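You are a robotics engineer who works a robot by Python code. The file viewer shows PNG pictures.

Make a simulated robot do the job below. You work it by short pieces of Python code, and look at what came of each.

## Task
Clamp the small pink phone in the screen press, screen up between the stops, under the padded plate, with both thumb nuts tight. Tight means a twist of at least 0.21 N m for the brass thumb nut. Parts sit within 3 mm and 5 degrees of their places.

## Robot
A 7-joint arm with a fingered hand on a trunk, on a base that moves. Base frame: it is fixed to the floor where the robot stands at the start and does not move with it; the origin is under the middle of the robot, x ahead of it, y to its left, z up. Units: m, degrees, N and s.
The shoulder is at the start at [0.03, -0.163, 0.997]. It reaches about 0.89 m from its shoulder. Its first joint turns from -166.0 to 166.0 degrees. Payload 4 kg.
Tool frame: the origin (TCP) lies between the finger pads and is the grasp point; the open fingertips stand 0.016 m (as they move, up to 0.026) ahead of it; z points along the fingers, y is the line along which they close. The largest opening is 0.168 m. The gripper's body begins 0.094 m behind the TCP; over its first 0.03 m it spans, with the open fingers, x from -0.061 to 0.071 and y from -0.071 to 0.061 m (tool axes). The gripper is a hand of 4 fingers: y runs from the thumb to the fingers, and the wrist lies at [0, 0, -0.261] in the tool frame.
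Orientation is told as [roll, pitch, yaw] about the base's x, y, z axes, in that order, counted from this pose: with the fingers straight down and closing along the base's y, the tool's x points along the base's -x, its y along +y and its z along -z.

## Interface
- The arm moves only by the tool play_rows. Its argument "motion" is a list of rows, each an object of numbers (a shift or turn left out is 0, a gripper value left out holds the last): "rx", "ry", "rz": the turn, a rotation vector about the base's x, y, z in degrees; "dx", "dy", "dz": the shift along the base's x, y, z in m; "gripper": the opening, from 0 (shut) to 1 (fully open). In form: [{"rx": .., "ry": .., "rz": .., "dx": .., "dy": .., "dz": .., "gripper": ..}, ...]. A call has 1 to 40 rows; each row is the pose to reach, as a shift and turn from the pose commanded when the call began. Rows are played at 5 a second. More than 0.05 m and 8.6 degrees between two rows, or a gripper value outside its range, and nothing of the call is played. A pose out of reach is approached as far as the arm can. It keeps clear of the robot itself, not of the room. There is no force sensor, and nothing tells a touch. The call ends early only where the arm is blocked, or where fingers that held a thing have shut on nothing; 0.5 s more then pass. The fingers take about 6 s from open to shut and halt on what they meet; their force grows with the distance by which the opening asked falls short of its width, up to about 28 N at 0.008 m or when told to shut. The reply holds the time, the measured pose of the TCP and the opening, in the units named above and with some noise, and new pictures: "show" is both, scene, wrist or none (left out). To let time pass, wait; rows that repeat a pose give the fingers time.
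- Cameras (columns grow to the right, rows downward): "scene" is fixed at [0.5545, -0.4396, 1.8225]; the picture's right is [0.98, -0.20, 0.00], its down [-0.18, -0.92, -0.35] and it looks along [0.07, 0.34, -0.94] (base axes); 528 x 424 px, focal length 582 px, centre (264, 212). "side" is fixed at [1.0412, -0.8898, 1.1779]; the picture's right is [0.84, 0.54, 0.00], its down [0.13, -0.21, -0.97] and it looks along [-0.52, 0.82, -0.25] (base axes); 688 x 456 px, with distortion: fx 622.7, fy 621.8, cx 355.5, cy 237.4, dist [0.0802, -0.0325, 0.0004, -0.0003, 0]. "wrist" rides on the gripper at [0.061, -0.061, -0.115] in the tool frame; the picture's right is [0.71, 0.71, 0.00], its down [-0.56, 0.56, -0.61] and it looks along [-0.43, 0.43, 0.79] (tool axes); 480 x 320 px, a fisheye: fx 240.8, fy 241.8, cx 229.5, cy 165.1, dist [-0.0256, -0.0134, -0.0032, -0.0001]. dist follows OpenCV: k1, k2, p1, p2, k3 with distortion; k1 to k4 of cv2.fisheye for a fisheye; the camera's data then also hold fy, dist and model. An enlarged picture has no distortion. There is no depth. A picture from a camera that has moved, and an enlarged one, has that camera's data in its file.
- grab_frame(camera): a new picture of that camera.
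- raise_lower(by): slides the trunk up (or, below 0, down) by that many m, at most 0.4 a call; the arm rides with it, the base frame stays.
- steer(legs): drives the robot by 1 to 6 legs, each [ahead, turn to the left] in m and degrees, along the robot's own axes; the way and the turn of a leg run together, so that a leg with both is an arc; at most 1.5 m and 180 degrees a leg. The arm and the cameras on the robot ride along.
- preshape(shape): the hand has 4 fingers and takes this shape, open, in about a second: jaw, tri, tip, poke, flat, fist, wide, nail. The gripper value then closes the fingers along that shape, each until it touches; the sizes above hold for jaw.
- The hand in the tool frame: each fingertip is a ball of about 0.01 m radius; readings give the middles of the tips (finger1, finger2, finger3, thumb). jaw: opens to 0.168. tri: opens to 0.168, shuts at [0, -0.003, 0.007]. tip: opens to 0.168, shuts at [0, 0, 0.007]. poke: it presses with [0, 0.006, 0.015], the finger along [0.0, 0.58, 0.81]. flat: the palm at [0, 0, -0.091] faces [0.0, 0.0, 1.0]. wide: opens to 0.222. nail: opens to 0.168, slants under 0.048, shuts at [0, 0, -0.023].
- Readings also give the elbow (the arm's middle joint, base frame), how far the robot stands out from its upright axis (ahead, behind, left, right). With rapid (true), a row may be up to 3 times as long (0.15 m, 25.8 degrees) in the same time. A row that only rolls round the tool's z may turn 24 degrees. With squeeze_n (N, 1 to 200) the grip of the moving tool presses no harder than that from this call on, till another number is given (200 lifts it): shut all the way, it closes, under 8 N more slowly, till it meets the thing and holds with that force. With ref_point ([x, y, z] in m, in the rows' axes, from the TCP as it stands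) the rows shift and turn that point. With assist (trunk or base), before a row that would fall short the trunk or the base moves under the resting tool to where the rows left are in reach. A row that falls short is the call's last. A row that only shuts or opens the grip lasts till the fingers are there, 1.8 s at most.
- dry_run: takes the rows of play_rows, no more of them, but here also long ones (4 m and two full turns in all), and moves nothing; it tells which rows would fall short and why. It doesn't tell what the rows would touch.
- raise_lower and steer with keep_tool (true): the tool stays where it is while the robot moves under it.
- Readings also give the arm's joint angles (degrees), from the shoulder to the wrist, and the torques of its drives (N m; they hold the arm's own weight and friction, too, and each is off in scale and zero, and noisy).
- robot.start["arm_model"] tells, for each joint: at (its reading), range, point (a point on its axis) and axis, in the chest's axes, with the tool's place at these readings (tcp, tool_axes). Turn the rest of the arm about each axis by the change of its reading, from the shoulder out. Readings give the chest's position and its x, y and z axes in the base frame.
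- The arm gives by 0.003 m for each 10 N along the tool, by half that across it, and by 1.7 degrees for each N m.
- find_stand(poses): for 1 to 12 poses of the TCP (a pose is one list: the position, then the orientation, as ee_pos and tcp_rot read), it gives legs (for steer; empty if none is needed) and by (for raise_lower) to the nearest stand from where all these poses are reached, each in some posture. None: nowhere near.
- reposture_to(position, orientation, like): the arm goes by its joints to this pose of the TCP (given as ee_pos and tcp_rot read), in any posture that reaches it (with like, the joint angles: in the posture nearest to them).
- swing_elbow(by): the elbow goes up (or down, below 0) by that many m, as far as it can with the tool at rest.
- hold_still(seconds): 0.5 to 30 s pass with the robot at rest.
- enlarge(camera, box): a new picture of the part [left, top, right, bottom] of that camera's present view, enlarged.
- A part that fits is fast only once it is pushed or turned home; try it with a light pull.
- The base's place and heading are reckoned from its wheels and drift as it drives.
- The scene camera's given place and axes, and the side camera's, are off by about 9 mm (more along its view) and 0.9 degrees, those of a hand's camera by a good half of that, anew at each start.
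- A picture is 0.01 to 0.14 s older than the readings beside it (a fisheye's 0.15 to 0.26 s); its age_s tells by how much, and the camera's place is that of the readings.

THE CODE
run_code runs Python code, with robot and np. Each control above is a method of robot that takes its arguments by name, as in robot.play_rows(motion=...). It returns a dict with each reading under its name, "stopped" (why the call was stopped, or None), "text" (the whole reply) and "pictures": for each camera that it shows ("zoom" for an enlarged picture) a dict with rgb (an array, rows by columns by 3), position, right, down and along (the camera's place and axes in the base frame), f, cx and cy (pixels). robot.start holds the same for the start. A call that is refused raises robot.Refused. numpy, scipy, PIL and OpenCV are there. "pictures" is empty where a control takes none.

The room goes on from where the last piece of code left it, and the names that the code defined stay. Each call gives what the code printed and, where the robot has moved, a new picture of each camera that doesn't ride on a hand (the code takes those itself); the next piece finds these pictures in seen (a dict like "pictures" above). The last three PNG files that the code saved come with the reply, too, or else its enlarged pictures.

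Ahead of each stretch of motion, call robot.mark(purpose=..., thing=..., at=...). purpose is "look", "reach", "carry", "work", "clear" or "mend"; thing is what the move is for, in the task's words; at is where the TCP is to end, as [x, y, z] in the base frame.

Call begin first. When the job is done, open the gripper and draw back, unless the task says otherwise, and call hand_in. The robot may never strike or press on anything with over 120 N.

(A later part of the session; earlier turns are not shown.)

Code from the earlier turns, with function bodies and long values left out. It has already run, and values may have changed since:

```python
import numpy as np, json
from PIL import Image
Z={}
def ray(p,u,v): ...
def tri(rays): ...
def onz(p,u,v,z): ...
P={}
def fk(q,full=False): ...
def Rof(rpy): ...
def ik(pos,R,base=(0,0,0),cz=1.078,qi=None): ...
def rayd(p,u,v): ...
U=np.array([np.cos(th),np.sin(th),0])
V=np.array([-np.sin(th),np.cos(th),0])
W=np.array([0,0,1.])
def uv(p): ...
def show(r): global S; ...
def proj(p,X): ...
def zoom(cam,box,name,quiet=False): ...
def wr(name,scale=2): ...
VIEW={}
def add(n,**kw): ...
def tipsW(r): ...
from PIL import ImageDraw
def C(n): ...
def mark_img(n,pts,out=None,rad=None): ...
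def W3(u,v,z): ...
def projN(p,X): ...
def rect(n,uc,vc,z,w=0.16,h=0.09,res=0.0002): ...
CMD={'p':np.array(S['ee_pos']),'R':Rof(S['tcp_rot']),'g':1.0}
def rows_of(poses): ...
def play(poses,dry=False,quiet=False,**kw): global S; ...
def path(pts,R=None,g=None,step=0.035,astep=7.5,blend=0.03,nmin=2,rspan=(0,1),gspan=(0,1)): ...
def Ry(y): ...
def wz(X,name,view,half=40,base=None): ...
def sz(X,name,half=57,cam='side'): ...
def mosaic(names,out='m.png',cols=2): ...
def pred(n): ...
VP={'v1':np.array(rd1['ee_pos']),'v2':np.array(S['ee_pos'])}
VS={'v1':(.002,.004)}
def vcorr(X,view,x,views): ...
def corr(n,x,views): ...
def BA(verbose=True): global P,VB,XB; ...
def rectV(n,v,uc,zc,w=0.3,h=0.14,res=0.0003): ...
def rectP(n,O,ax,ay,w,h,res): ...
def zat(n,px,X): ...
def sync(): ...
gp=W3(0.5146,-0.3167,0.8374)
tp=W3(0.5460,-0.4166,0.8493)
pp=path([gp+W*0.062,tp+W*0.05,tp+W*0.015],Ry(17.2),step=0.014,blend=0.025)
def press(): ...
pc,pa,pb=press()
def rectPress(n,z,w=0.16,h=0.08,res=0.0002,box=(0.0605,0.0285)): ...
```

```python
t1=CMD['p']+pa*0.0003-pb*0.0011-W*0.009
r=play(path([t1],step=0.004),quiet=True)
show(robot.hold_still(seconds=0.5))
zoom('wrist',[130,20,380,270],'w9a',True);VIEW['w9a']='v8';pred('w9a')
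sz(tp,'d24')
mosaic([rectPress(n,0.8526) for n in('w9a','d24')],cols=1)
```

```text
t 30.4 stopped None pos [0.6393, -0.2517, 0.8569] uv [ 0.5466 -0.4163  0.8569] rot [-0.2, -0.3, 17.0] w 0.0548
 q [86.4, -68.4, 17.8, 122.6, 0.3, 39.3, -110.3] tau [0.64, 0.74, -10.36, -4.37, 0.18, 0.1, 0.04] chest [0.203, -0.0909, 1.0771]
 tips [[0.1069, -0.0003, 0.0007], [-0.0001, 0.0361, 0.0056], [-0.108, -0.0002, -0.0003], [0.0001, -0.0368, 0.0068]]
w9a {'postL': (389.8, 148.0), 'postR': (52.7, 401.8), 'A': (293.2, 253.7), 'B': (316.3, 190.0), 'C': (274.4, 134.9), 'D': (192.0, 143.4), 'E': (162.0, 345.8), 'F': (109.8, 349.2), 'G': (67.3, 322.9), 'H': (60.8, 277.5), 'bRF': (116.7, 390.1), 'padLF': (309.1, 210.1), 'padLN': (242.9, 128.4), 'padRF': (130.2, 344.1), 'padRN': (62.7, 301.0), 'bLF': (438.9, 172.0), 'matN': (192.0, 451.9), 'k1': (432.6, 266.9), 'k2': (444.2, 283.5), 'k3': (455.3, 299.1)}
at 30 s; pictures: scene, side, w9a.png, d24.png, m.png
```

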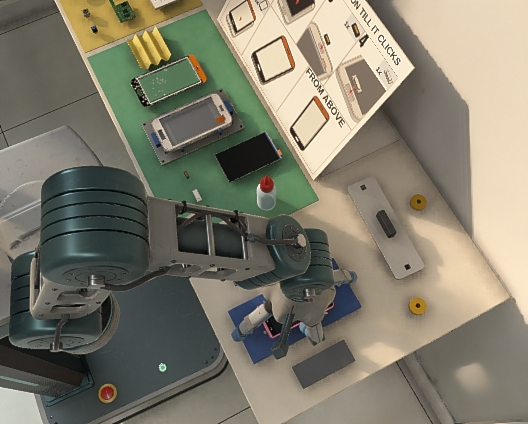

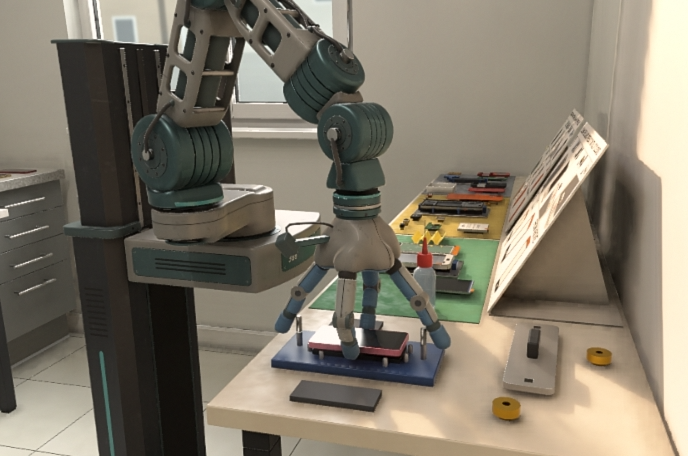

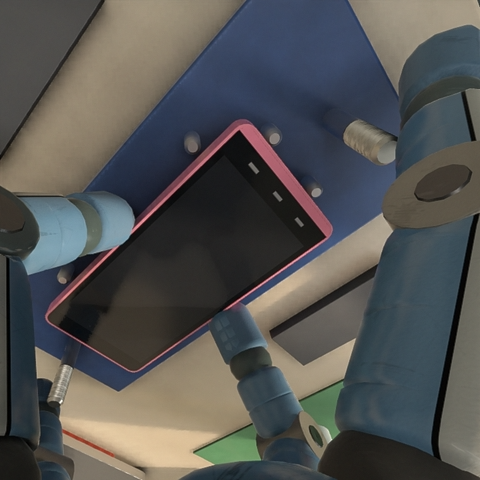

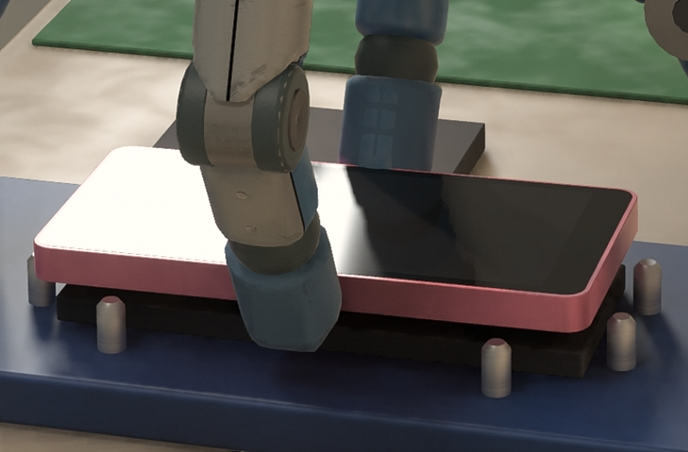

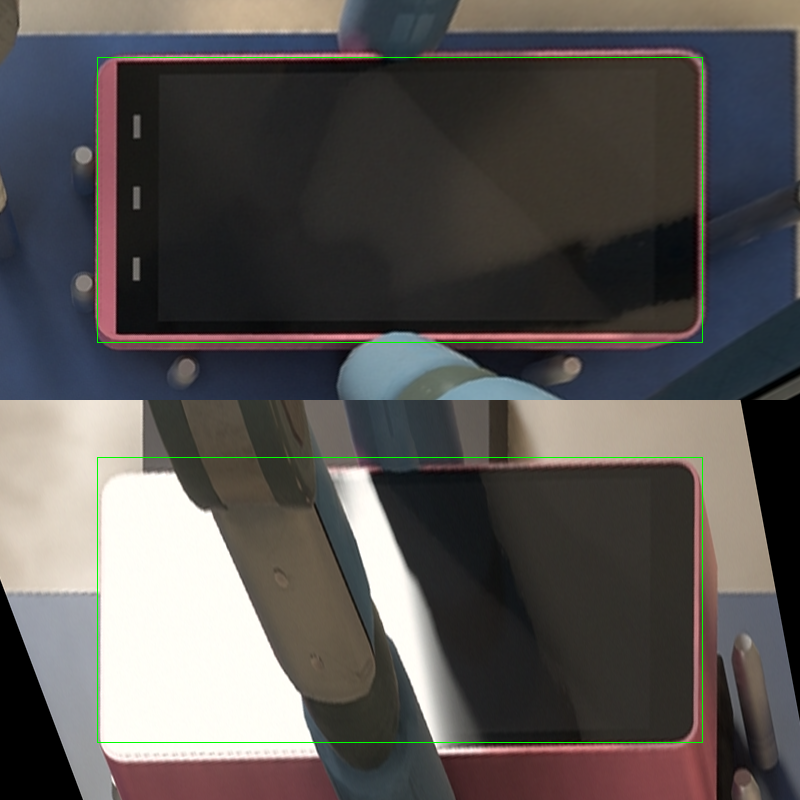

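```python
pred('d22');pred('d23');pred('d24')
def outline(c,a,b,L=0.0605,Wd=0.0285,r=0.005):
    pts=[]
    for sx,sy,t0 in((1,1,0),(-1,1,90),(-1,-1,180),(1,-1,270)):
        for t in np.radians(np.linspace(t0,t0+90,6)): pts.append(c+a*(sx*(L-r)+r*np.cos(t))+b*(sy*(Wd-r)+r*np.sin(t)))
    return pts+[pts[0]]
def draw(n,polys,pts=(),out=None,sc=2):
    im=Image.fromarray(Z[n]['rgb']);im=im.resize((im.size[0]*sc,im.size[1]*sc),Image.LANCZOS);d=ImageDraw.Draw(im);p=C(n)
    for pl in polys: d.line([tuple(proj(p,X)*sc) for X in pl],fill='lime')
    for X in pts:
        u,v=proj(p,X)*sc;d.line([u-5,v,u+5,v],fill='red');d.line([u,v-5,u,v+5],fill='red')
    im.save((out or n+'o')+'.png')
c=pc.copy();c[2]=0.8526
draw('d24',[outline(c,pa,pb),outline(c-W*0.0088,pa,pb)],[P[k] for k in 'ABCDEFGH'])
```

```text
d22 {'postL': (155.2, 108.1), 'A': (384.4, 200.0), 'B': (264.6, 222.0), 'C': (221.6, 271.9), 'D': (291.7, 317.5), 'H': (677.3, 360.1), 'padLF': (305.3, 231.7), 'padLN': (238.6, 312.0), 'bLF': (157.3, 192.5), 'k1': (294.4, 120.6), 'k2': (311.7, 99.7), 'k3': (328.5, 79.0)}
d23 {'postR': (552.5, 137.5), 'A': (28.6, 158.1), 'E': (388.9, 194.2), 'F': (473.2, 238.2), 'G': (447.0, 292.3), 'H': (321.5, 318.2), 'bRN': (610.7, 440.6), 'bRF': (680.7, 239.8), 'padRF': (450.6, 241.0), 'padRN': (409.1, 329.4)}
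d24 {'A': (203.6, 181.6), 'B': (83.8, 203.6), 'C': (40.9, 253.4), 'D': (110.9, 299.0), 'E': (563.6, 217.7), 'F': (647.9, 261.7), 'G': (621.6, 315.7), 'H': (496.3, 341.6), 'padLF': (124.5, 213.2), 'padLN': (57.9, 293.5), 'padRF': (625.3, 264.5), 'padRN': (583.8, 352.8), 'k1': (113.6, 102.2), 'k2': (130.9, 81.3), 'k3': (147.7, 60.7)}
at 30 s; pictures: d24o.png
```

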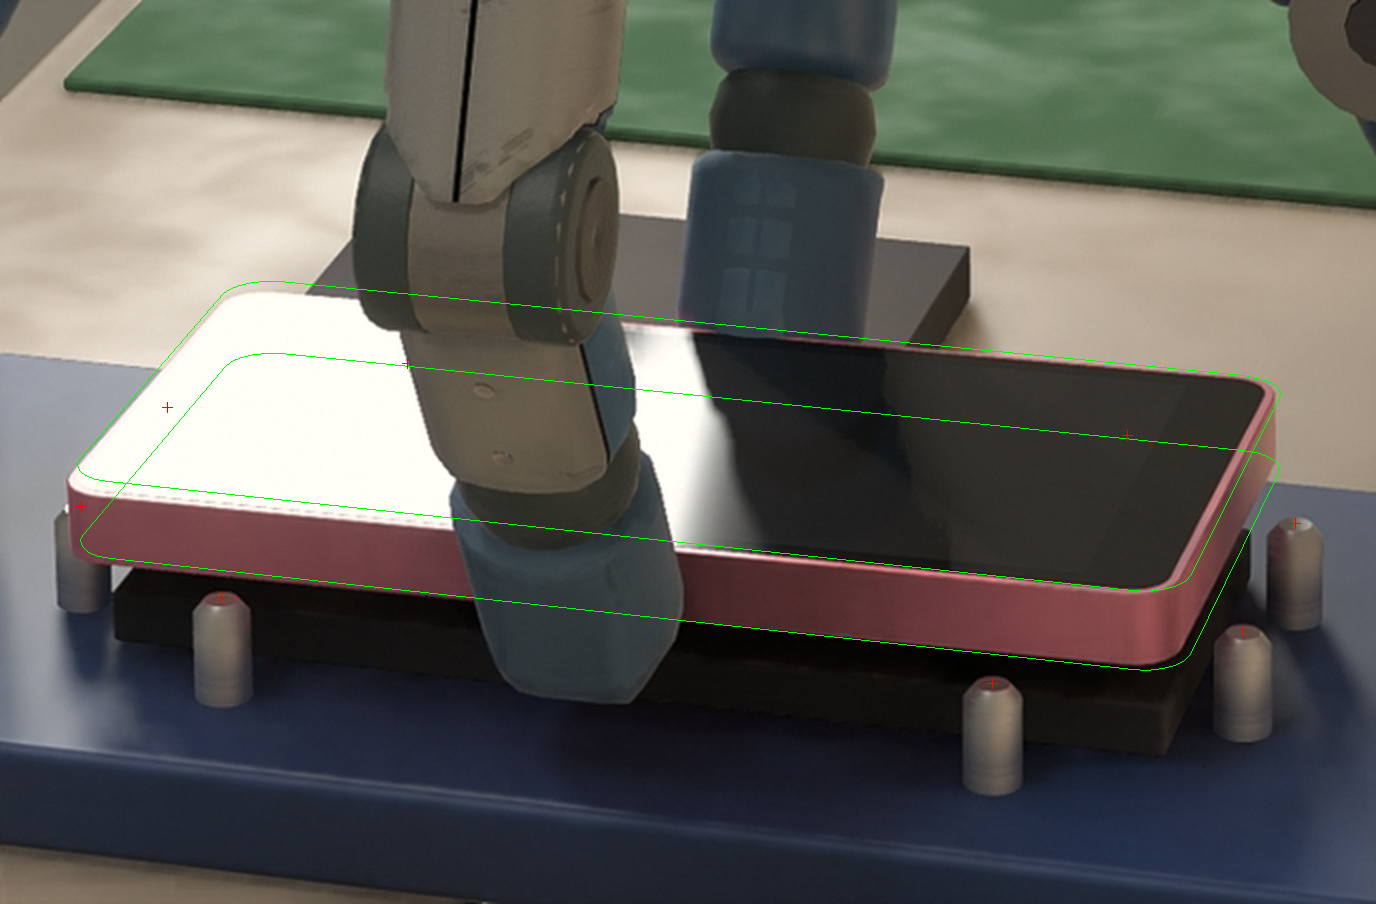

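```python
t2=CMD['p']+pa*0.0003-pb*0.0005-W*0.0066
r=play(path([t2],step=0.003))
sz(tp,'d25')
c=pc.copy();c[2]=0.8462
draw('d25',[outline(c,pa,pb)],[P[k] for k in 'ABCDEFGH'])
```

```text
t 31.2 stopped None pos [0.6398, -0.2527, 0.8531] uv [ 0.5468 -0.4174  0.8531] rot [-0.3, -0.4, 16.9] w 0.0548
 q [86.3, -68.3, 18.5, 122.7, 0.2, 38.4, -110.3] tau [-0.27, 0.62, -9.39, -3.85, 0.14, 0.03, 0.01] chest [0.2028, -0.0909, 1.0772]
 tips [[0.1083, 0.0005, -0.001], [-0.0001, 0.0361, 0.0056], [-0.1088, 0.0007, -0.0007], [0.0001, -0.0368, 0.0068]]
 err mm [-0.   0.9  4.4]
at 31 s; pictures: scene, side, d25.png, d25o.png
```

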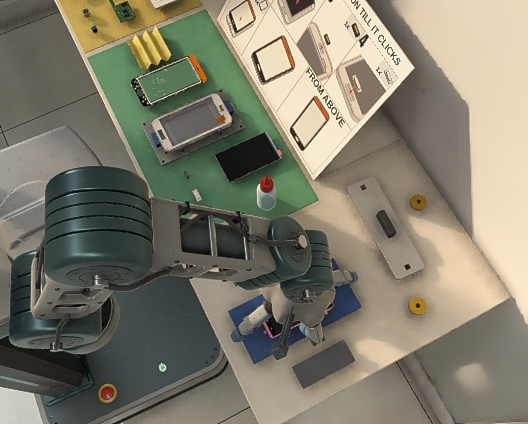

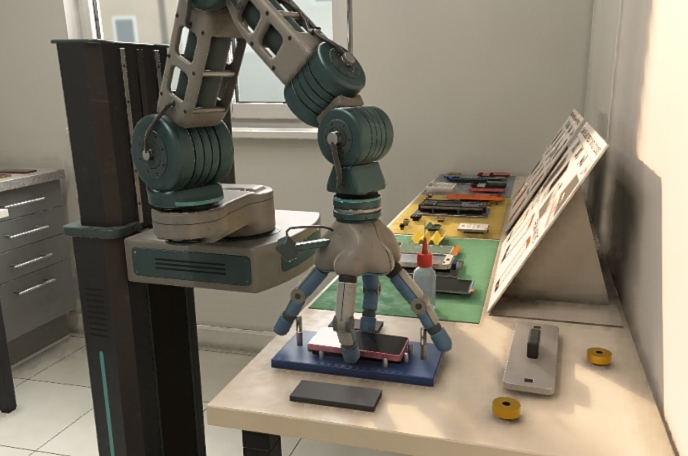

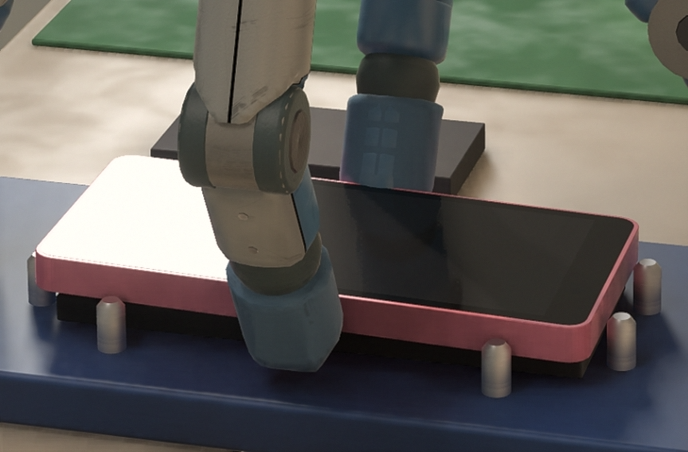

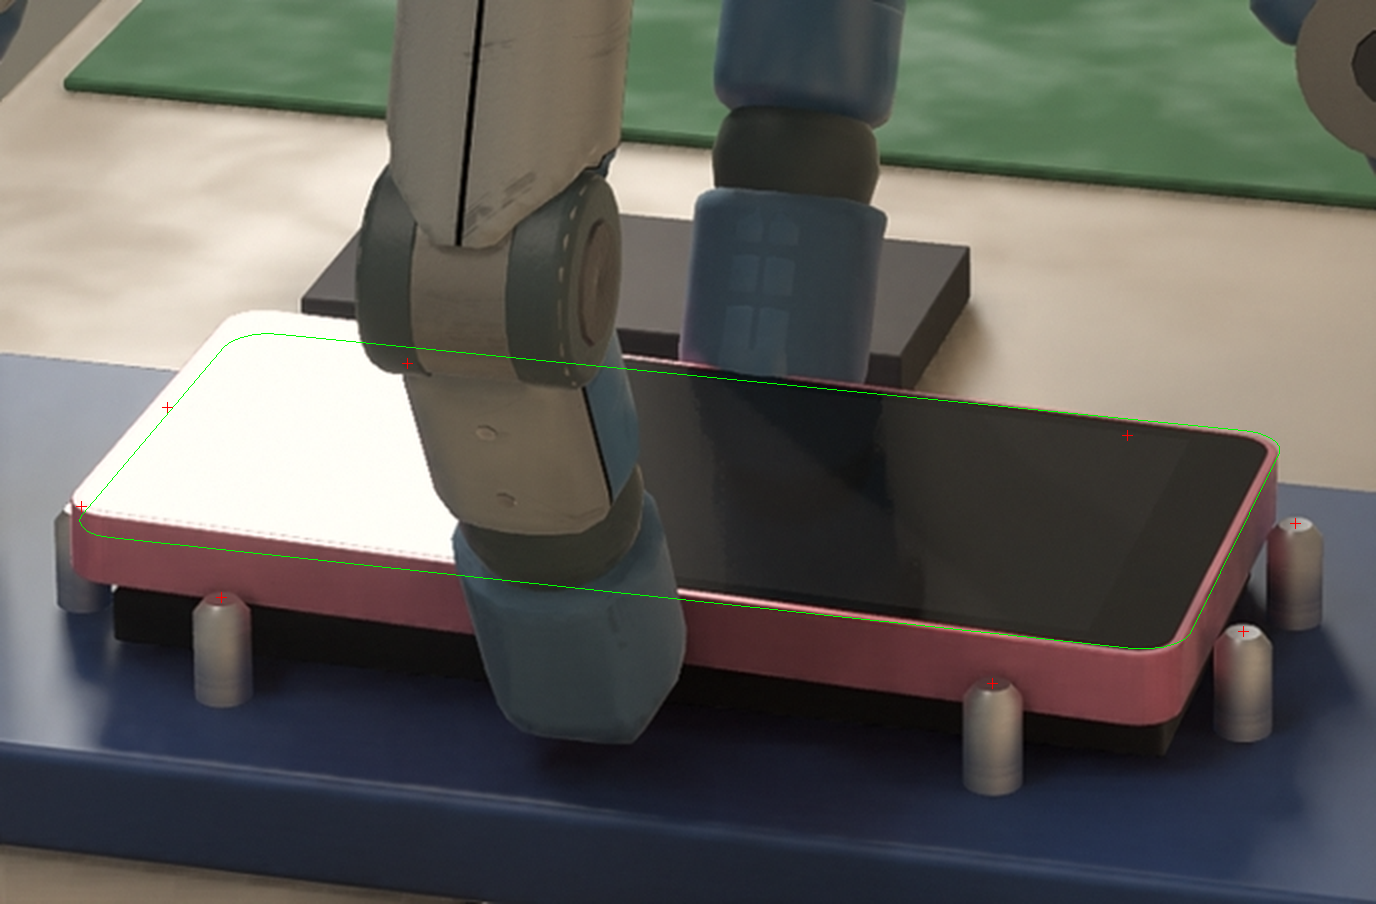

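```python
wz((P['B']+P['D'])/2,'w10a','v8',half=50);pred('w10a')
zoom('wrist',[130,20,380,270],'w10b',True);VIEW['w10b']='v8'
mosaic([rectPress('w10b',0.849),rectPress('w10b',0.8462),rectPress('w10a',0.8405)],cols=1)
```

```text
w10a {'B': (364.4, 332.4), 'C': (251.5, 183.5), 'D': (26.4, 207.0), 'padLF': (343.6, 386.3), 'padLN': (165.2, 165.7)}
at 31 s; pictures: w10a.png, w10b.png, m.png
```

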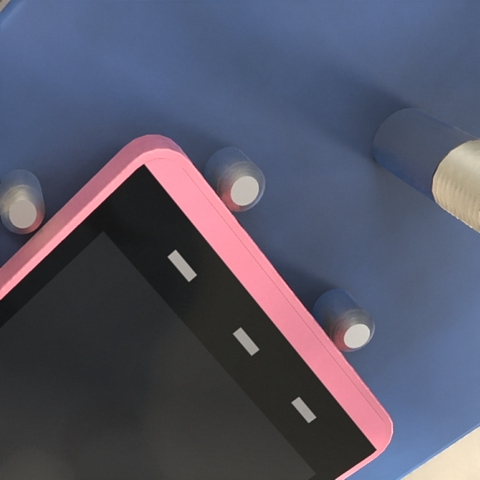

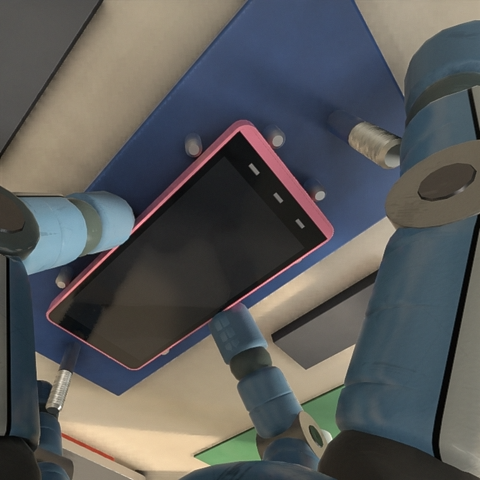

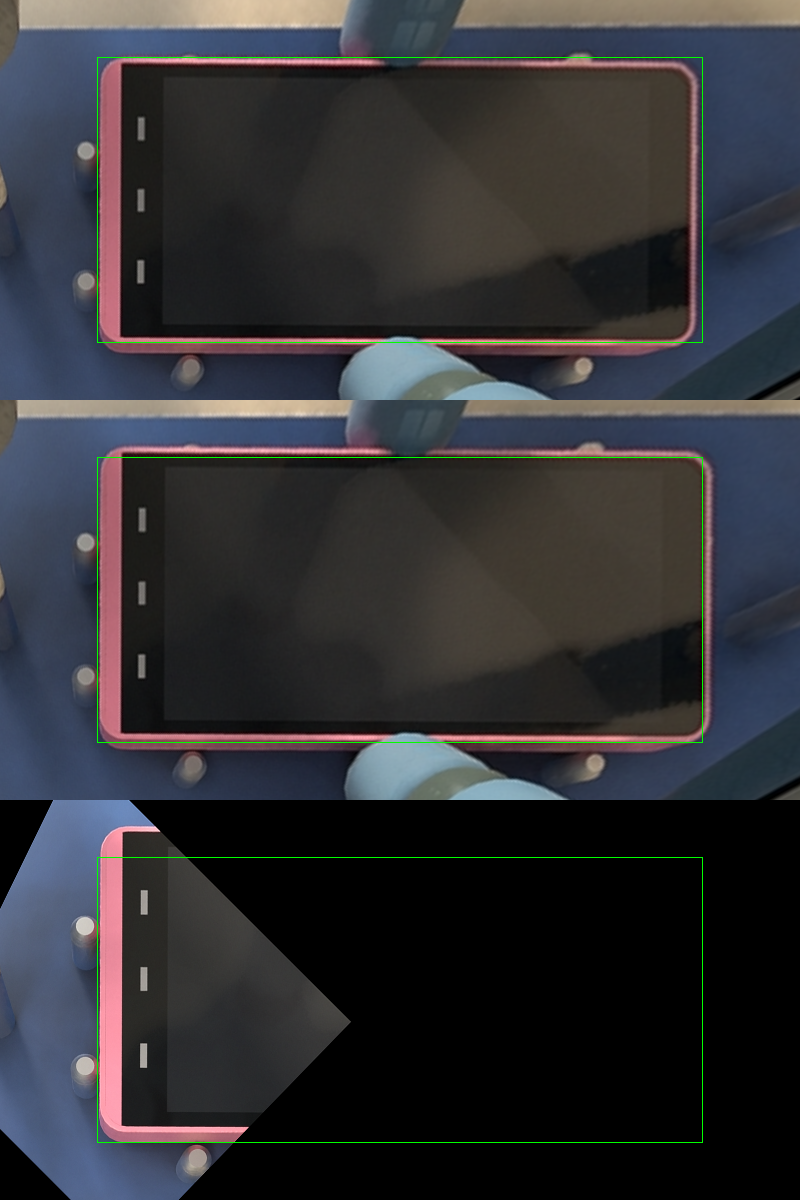

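```python
t3=CMD['p']+pa*0.0011-W*0.0003
r=play([(t3,CMD['R'],None)]*2)
robot.mark(purpose='clear',thing='small pink phone',at=list(map(float,t3+W*0.08)))
r=play([(t3,CMD['R'],0.068/0.168)])
sz(tp,'d26')
draw('d26',[outline(c,pa,pb)],[P[k] for k in 'ABCDEFGH'])
```

```text
t 31.7 stopped None pos [0.6394, -0.2519, 0.8523] uv [ 0.5467 -0.4165  0.8523] rot [-0.3, -0.3, 16.9] w 0.0548
 q [86.1, -68.2, 18.8, 122.5, 0.3, 38.4, -110.2] tau [-0.53, 0.55, -9.66, -4.36, -0.03, -0.16, 0.02] chest [0.2029, -0.091, 1.0772]
 tips [[0.1096, 0.0004, -0.003], [-0.0001, 0.0361, 0.0056], [-0.1088, 0.0007, -0.0007], [0.0001, -0.0368, 0.0068]]
 err mm [-1.5  1.3  3.9]
t 33.0 stopped None pos [0.641, -0.2522, 0.8497] uv [ 0.5481 -0.4172  0.8497] rot [-0.2, -0.2, 17.0] w 0.0677
 q [86.1, -68.2, 19.0, 122.5, 0.3, 38.2, -110.2] tau [0.56, 0.57, -10.94, -4.46, -0.01, 0.0, -0.01] chest [0.203, -0.091, 1.0771]
 tips [[0.1245, 0.0002, -0.0126], [0.0001, 0.0425, 0.0072], [-0.1229, -0.0002, -0.0122], [-0.0004, -0.0441, 0.0075]]
 err mm [0.1 1.  1.3]
at 33 s; pictures: scene, side, d26.png, d26o.png
```

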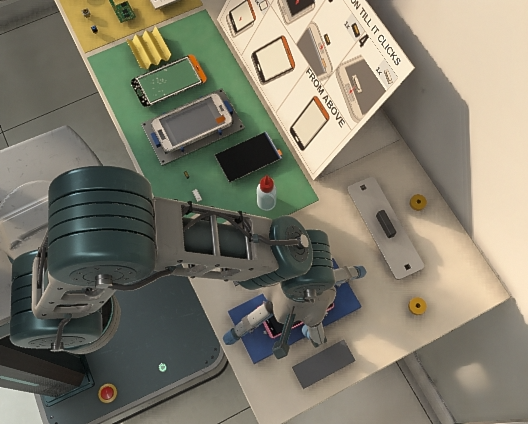

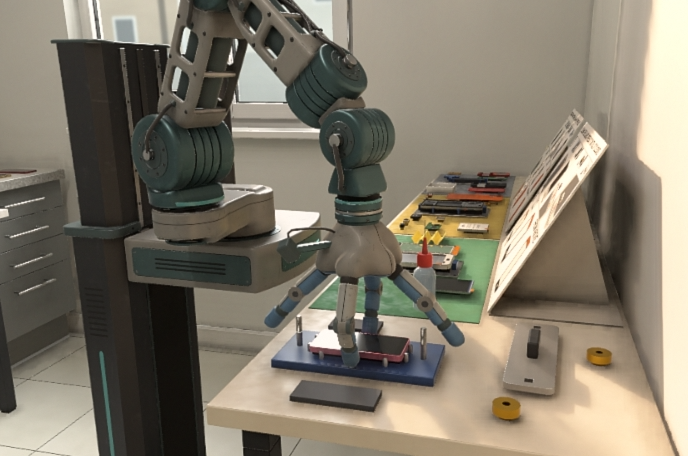

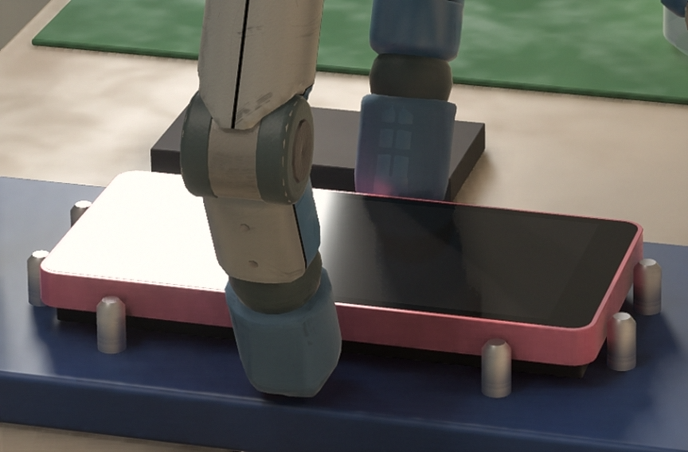

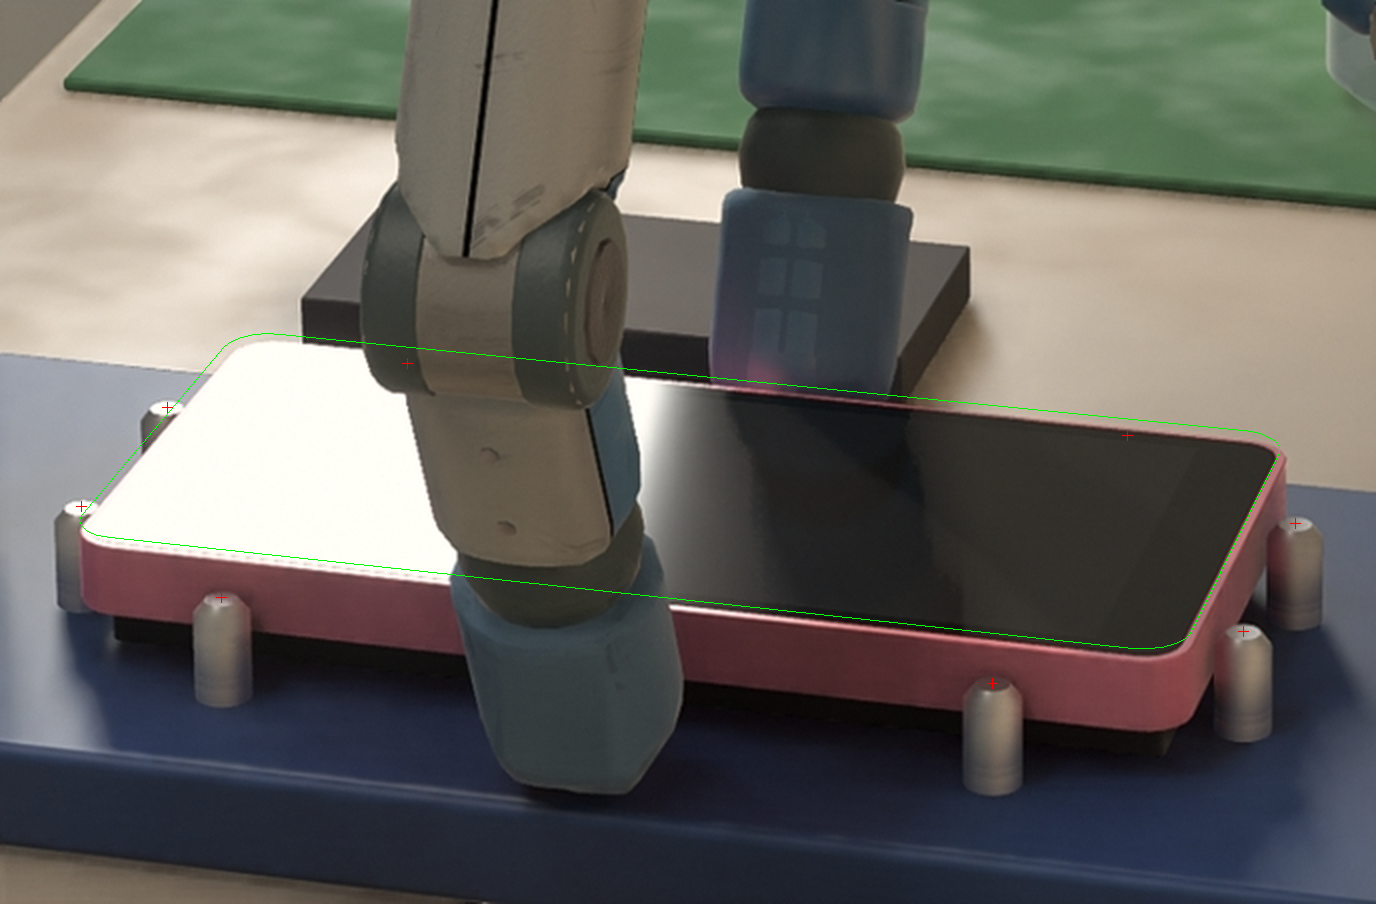

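```python
hc=(P['holeN']+P['holeF'])/2;ha=P['holeF']-P['holeN'];print(np.linalg.norm(ha));ha[2]=0;ha/=np.linalg.norm(ha);hb=np.cross(W,ha)
print(uv(hc),np.degrees(np.arctan2(ha[1],ha[0])))
sz(hc+W*0.005,'d27');sz(hc,'s9',half=70,cam='scene')
def box(c,a,b,L,Wd,z0,z1):
    pl=[]
    cs=[c+a*sx*L+b*sy*Wd for sx,sy in((1,1),(-1,1),(-1,-1),(1,-1),(1,1))]
    return [[p+W*z0 for p in cs],[p+W*z1 for p in cs]]+[[p+W*z0,p+W*z1] for p in cs[:4]]
def circ(c,r,a=U,b=V): return [c+r*(a*np.cos(t)+b*np.sin(t)) for t in np.linspace(0,2*np.pi,37)]
pl=box(hc,ha,hb,0.025,0.007,0,0.022)+[outline(hc,ha,hb,0.098,0.0285,0.008),outline(hc-W*0.008,ha,hb,0.098,0.0285,0.008)]+box(P['holeN'],ha,hb,0.005,0.005,0,0)+box(P['holeF'],ha,hb,0.005,0.005,0,0)
draw('d27',pl);draw('s9',pl)
sz(P['nutN'],'d28')
n=P['nutN'];draw('d28',[circ(n,0.015),circ(n-W*0.011,0.015),circ(n-W*0.0145,0.010),circ(n,0.0043)])
draw('d27',pl);draw('s9',pl)
```

```text
0.16707345906040375
[ 0.7616 -0.3551  0.8316] 103.97013531948988
at 33 s; pictures: d28o.png, d27o.png, s9o.png
```

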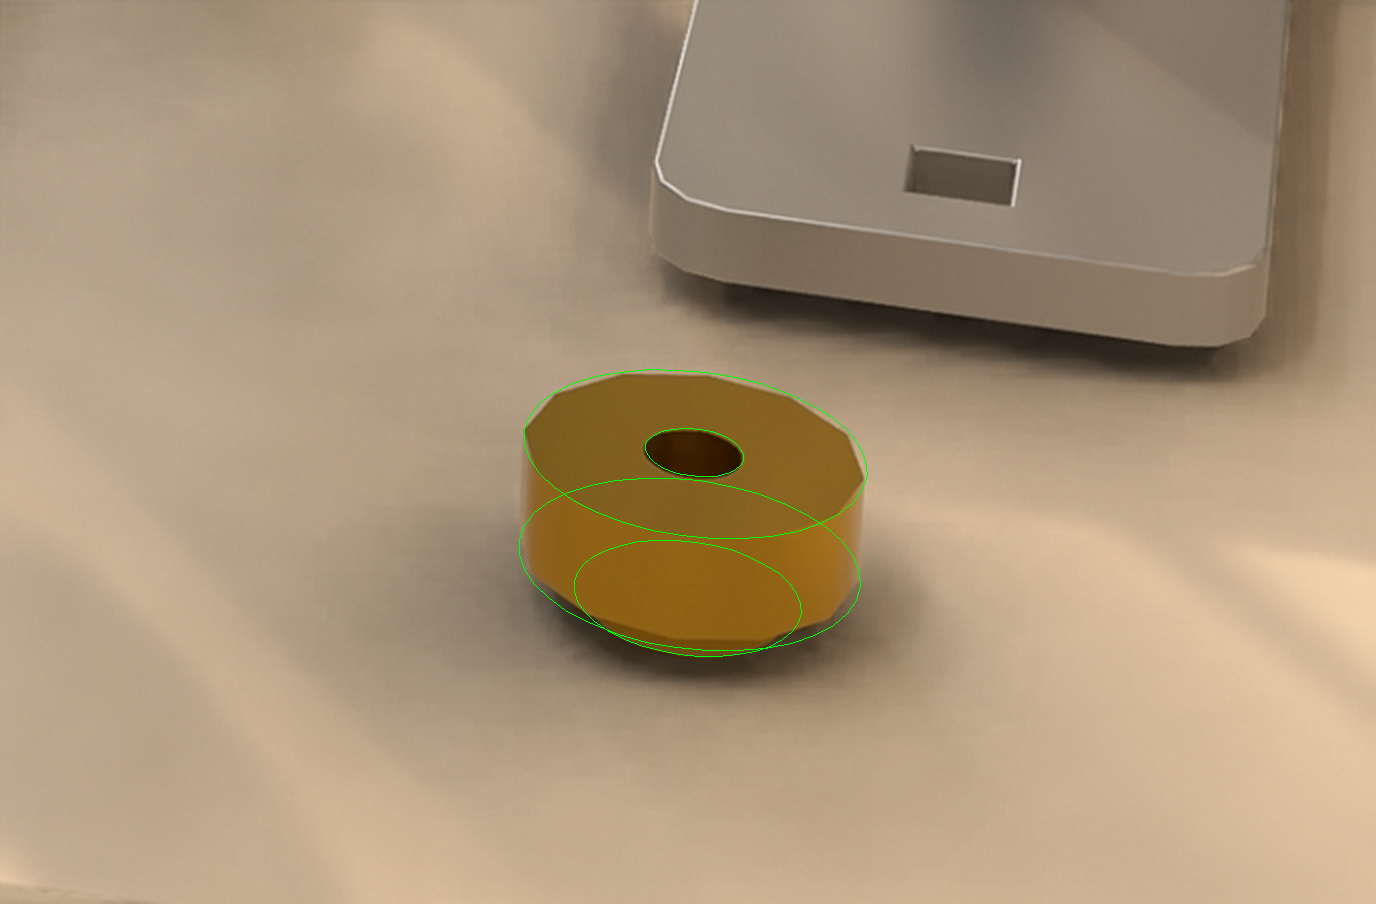

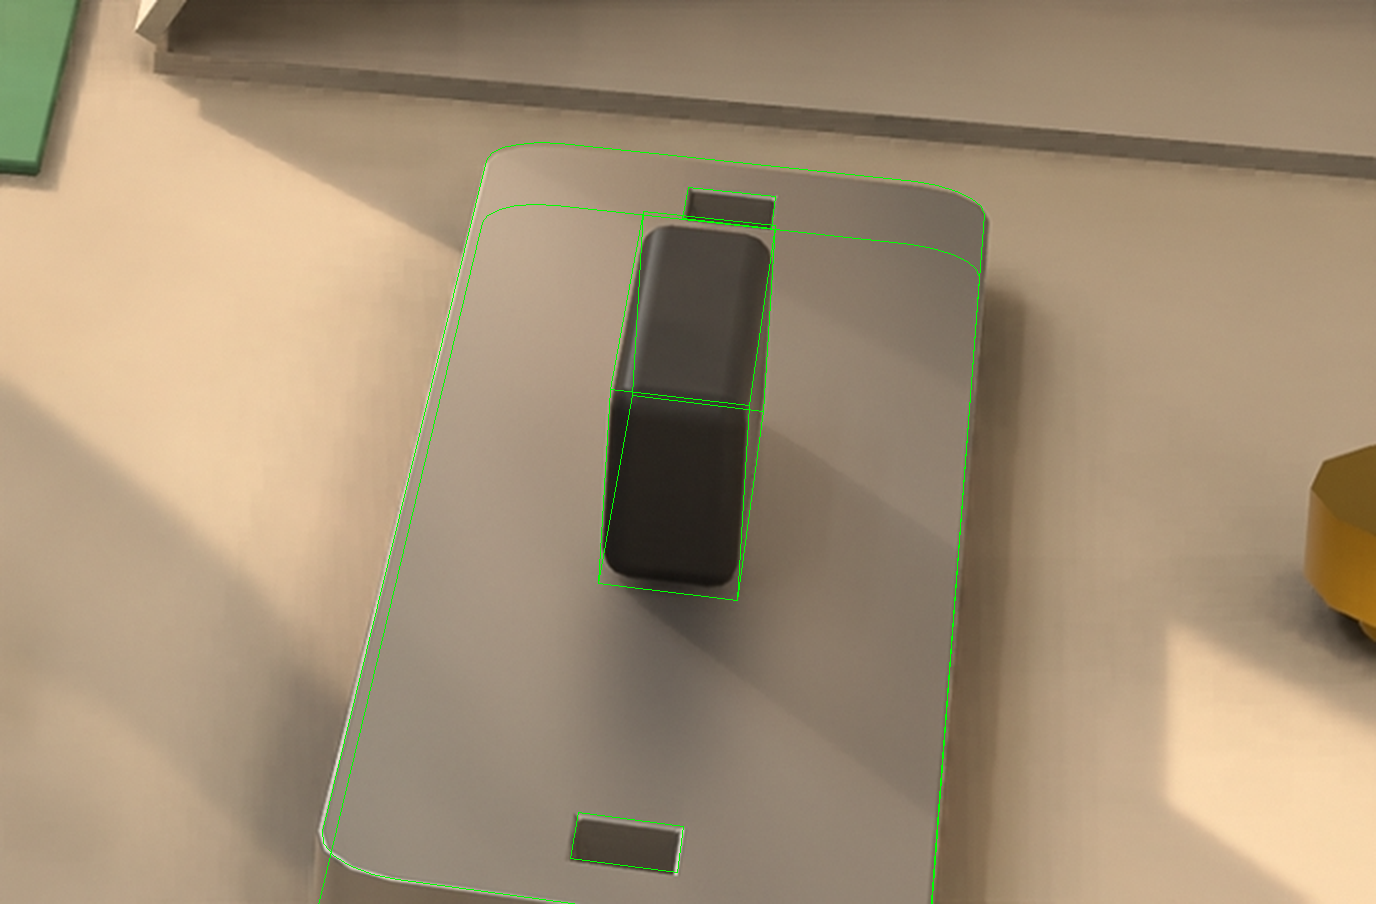

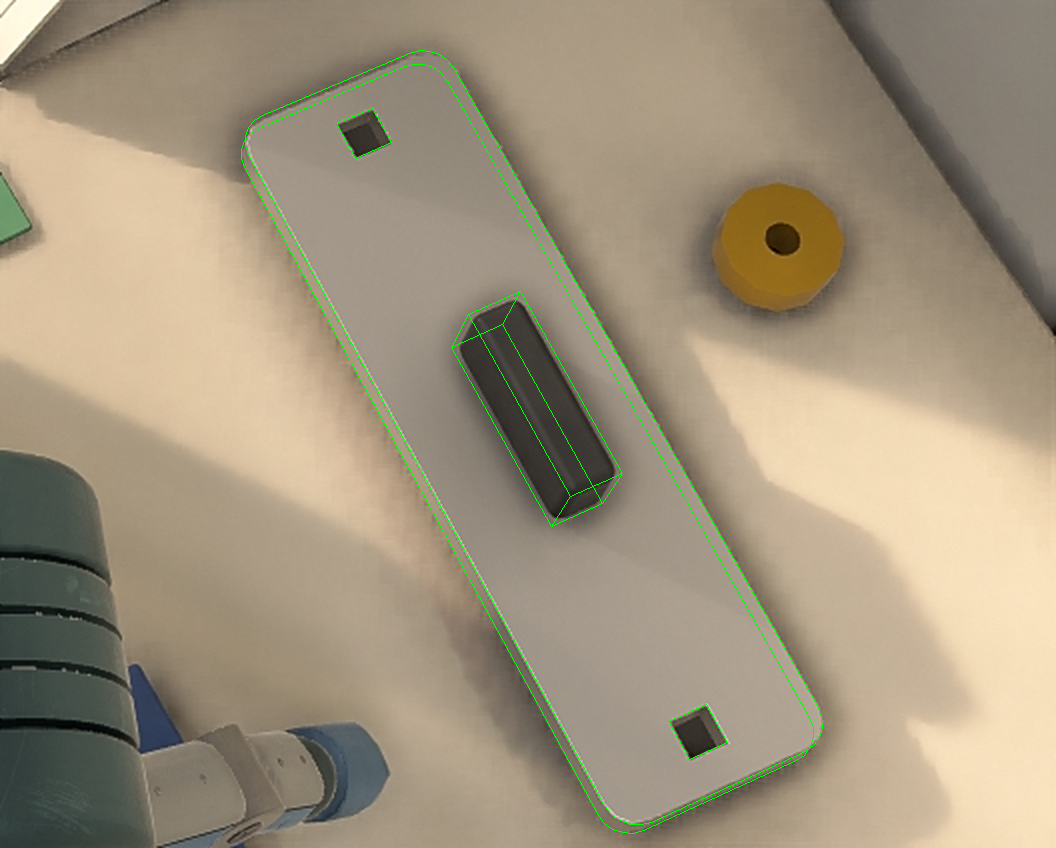

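```python
sync()
up=CMD['p']+W*0.075
r=play(path([up],g=0.10/0.168,step=0.025),squeeze_n=200,quiet=True)
hg=hc+W*(0.0115+0.007)
robot.mark(purpose='reach',thing='padded plate',at=list(map(float,hg)))
show(robot.preshape(shape='jaw'));CMD['g']=1.0
pp=path([hg+W*0.08,hg+W*0.035],Ry(-76.0),g=0.066/0.168,blend=0.045,rspan=(0,0.92),gspan=(0,0.9))
play(pp,dry=True)
r=play(pp,quiet=True)
show(robot.hold_still(seconds=0.5))
wr('w11')
```

```text
t 35.2 stopped None pos [0.6406, -0.2523, 0.9246] uv [ 0.5477 -0.4172  0.9246] rot [-0.2, 0.1, 17.1] w 0.1679
 q [84.9, -66.8, 8.3, 119.0, 0.3, 52.6, -110.5] tau [0.31, 0.51, -9.66, -5.38, 0.02, 0.02, 0.02] chest [0.203, -0.091, 1.0771]
 tips [[0.0938, 0.0001, 0.0067], [0.0, 0.0933, 0.0073], [-0.094, 0.0004, 0.0069], [0.0001, -0.0927, 0.0065]]
19 every row is in reach
fingertips at the last pose, as now bent (base frame): [[0.806, -0.044, 0.88], [0.919, -0.112, 0.879], [0.852, -0.226, 0.878], [0.739, -0.157, 0.879]]
t 40.0 stopped None pos [0.8289, -0.1343, 0.886] uv [ 0.761  -0.3549  0.886 ] rot [-0.2, 0.2, -76.1] w 0.0667
 q [55.8, -47.5, 36.5, 85.2, -0.1, 58.5, -7.4] tau [0.09, 0.45, -15.01, -5.75, 0.02, 0.06, 0.02] chest [0.202, -0.0927, 1.0768]
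 tips [[0.0422, -0.0001, 0.0065], [0.0001, 0.0415, 0.0066], [-0.0421, -0.0004, 0.0069], [-0.0002, -0.0427, 0.0067]]
at 40 s; pictures: scene, side, w11.png
```

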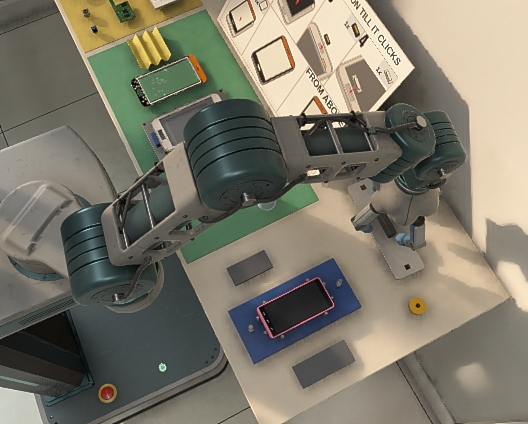

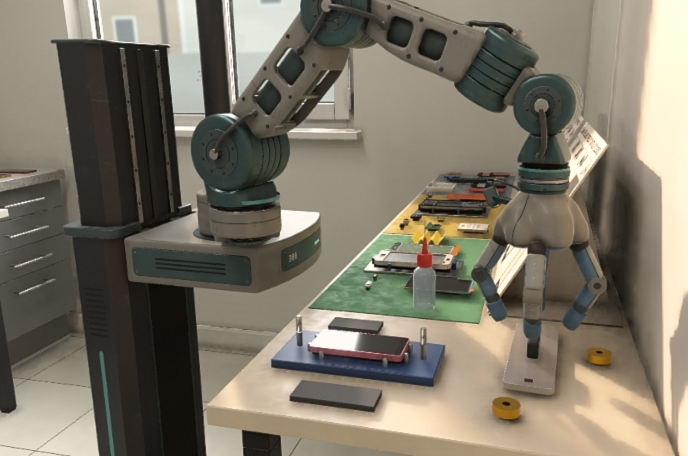

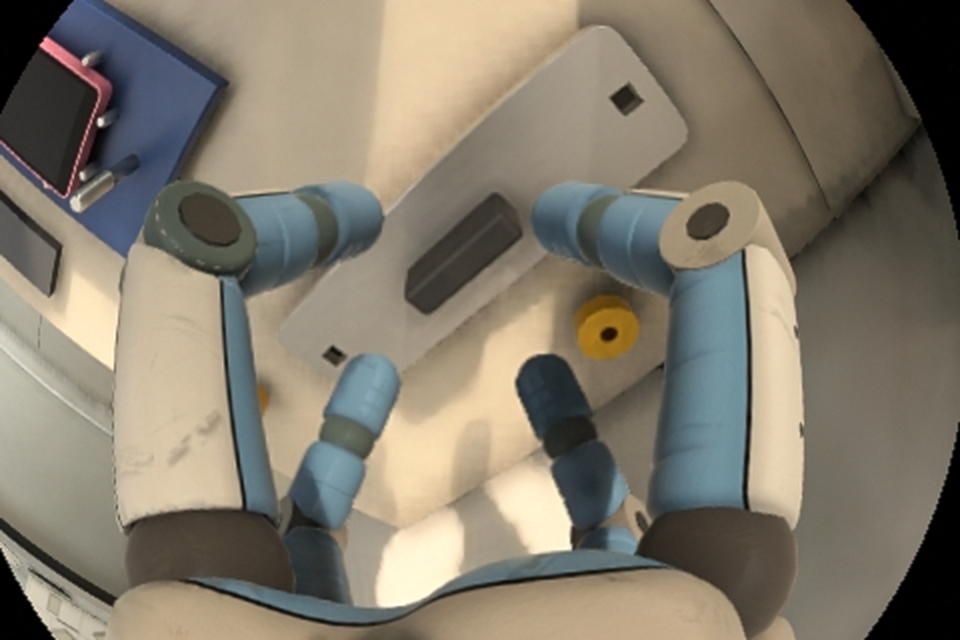

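```python
VP['v11']=np.array(S['ee_pos']);VS['v11']=(.001,.004);T11=tipsW(S)
zoom('wrist',[150,20,330,200],'w11a',True);VIEW['w11a']='v11';pred('w11a')
zoom('wrist',[20,15,125,120],'w11b',True);VIEW['w11b']='v11';pred('w11b')
zoom('side',[455,255,635,375],'d29',True);mark_img('d29',T11,'d29o',rad=0.0095)
draw('w11a',box(hc,ha,hb,0.025,0.007,0,0.022),[P['holeN'],P['holeF'],P['nutF']]+T11)
draw('w11b',[],[P[k] for k in('postR','E','F','bRF')])
```

```text
w11a {'nutF': (373.8, 398.2), 'holeN': (69.0, 422.3), 'holeF': (414.8, 106.0)}
w11b {'postR': (251.0, 436.2), 'E': (212.6, 301.0), 'F': (263.1, 374.0), 'G': (254.4, 415.5), 'H': (203.0, 413.3), 'bRF': (373.3, 373.1), 'padRF': (259.2, 349.0), 'padRN': (247.4, 417.3)}
at 40 s; pictures: d29o.png, w11ao.png, w11bo.png
```

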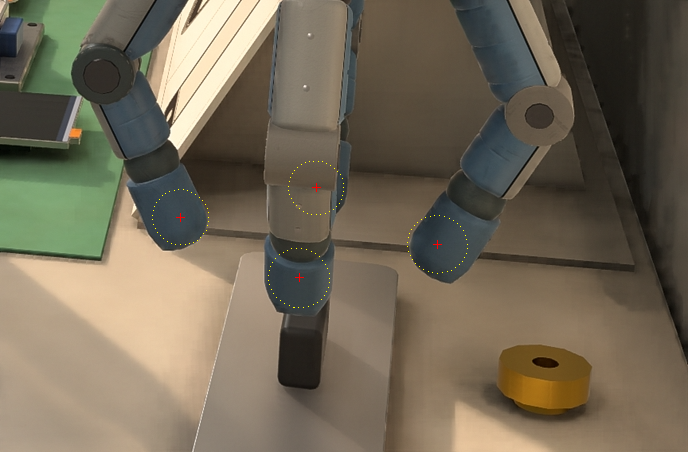

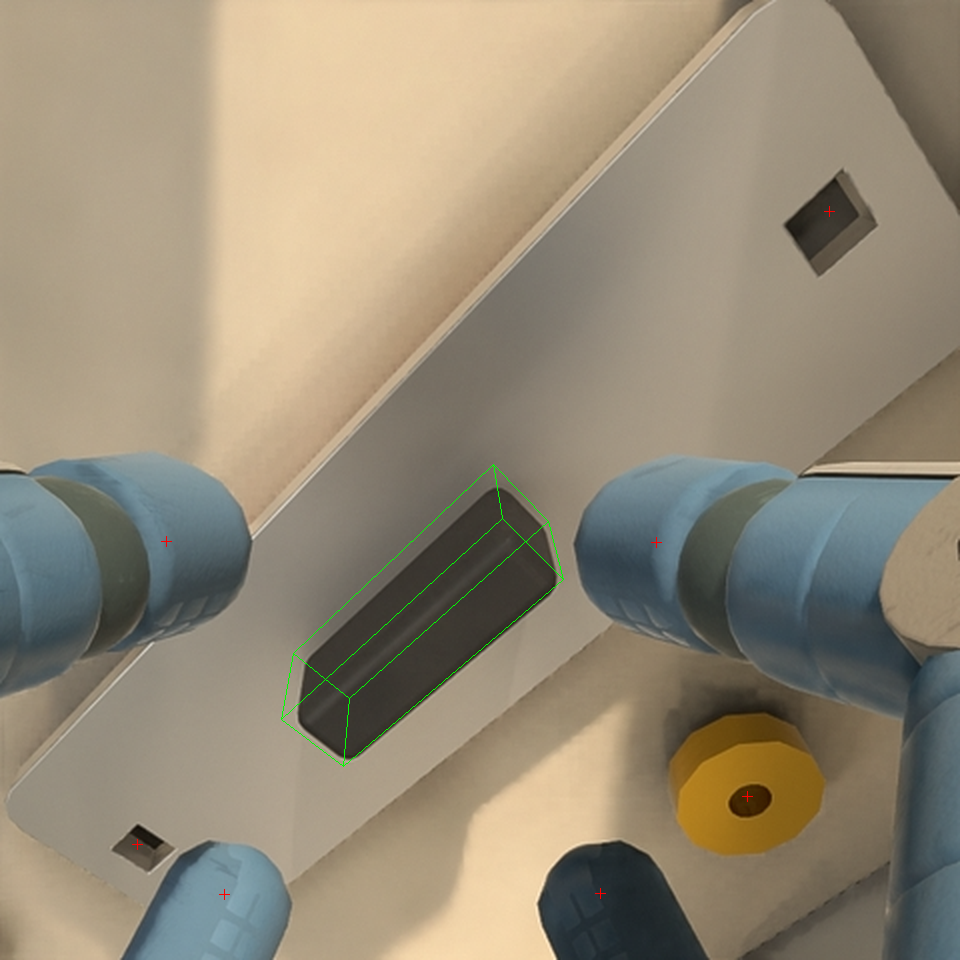

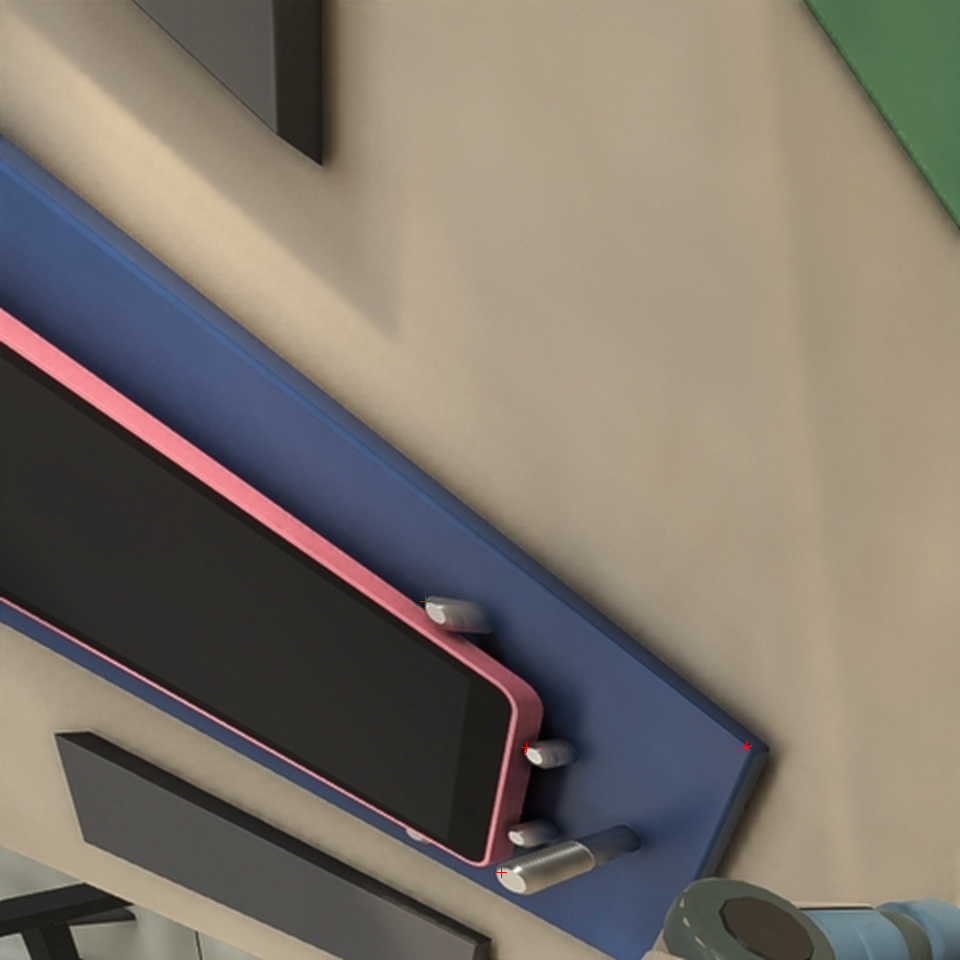

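```python
add('w11a',nutF=(375,400.5),holeN=(71.5,424),holeF=(415.5,111.5))
add('w11b',postR=(256,440.5),E=(217.5,306),F=(267.5,378),G=(258.5,419),bRF=(377,376))
BA(False)
def toRead(X,view):
    i=21+6*VB.index(view);return X-XB[i:i+3]
hc=(P['holeN']+P['holeF'])/2;ha=P['holeF']-P['holeN'];print(uv(hc),np.linalg.norm(ha),np.degrees(np.arctan2(ha[1],ha[0])),uv(P['nutF']),uv(P['nutN']))
sync()
hg=toRead(hc,'v11')+W*(0.0125+0.007)
robot.mark(purpose='reach',thing='padded plate',at=list(map(float,hg)))
pp=path([hg+W*0.02,hg],Ry(-76.0),g=0.060/0.168,step=0.012)
pp+=[(hg,Ry(-76.0),0.0)]*2
r=play(pp,squeeze_n=14)
wr('w12');sz(hg,'d30')
```

```text
cams/sig [-1.  -0.5  0.3  0.8 -0.5  0.8  0.5 -0.   0.2 -0.6  1.1 -0.2 -0.2 -0.1
  0.8  0.4  0.3  0.6 -0.4 -0.4  0.4]
sd postL [0.7 0.7 0.7]
v1 [ 2.1  1.7 -0.7] [ 0.05 -0.03 -0.07]
v11 [-0.9  0.1  0.3] [-0.02 -0.03 -0.08]
v2 [ 0.8 -0.9 -0.6] [-0.03  0.01 -0.  ]
v4 [ 0.7 -1.4  0. ] [-0.03 -0.05 -0.01]
v8 [-0.2  0.6  0.1] [ 0.14 -0.01 -0.  ]
[ 0.7623 -0.3554  0.8313] 0.1672555690419665 103.91133130258561 [ 0.8413 -0.3421  0.8344] [ 0.7385 -0.5065  0.8344]
t 43.5 stopped None pos [0.8311, -0.1334, 0.8492] uv [ 0.7634 -0.3547  0.8492] rot [0.2, -0.1, -76.0] w 0.0217
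 q [55.7, -47.5, 40.2, 86.7, 0.2, 53.0, -7.5] tau [0.12, 0.61, -15.48, -6.05, -0.07, -0.11, 0.01] chest [0.2021, -0.0928, 1.0768]
 tips [[0.0333, -0.0007, 0.0048], [0.0005, 0.0147, 0.0061], [-0.0309, -0.0003, 0.0061], [0.0008, -0.0127, 0.0076]]
 err mm [-0.1  1.1 -1.4]
at 44 s; pictures: scene, side, w12.png, d30.png
```

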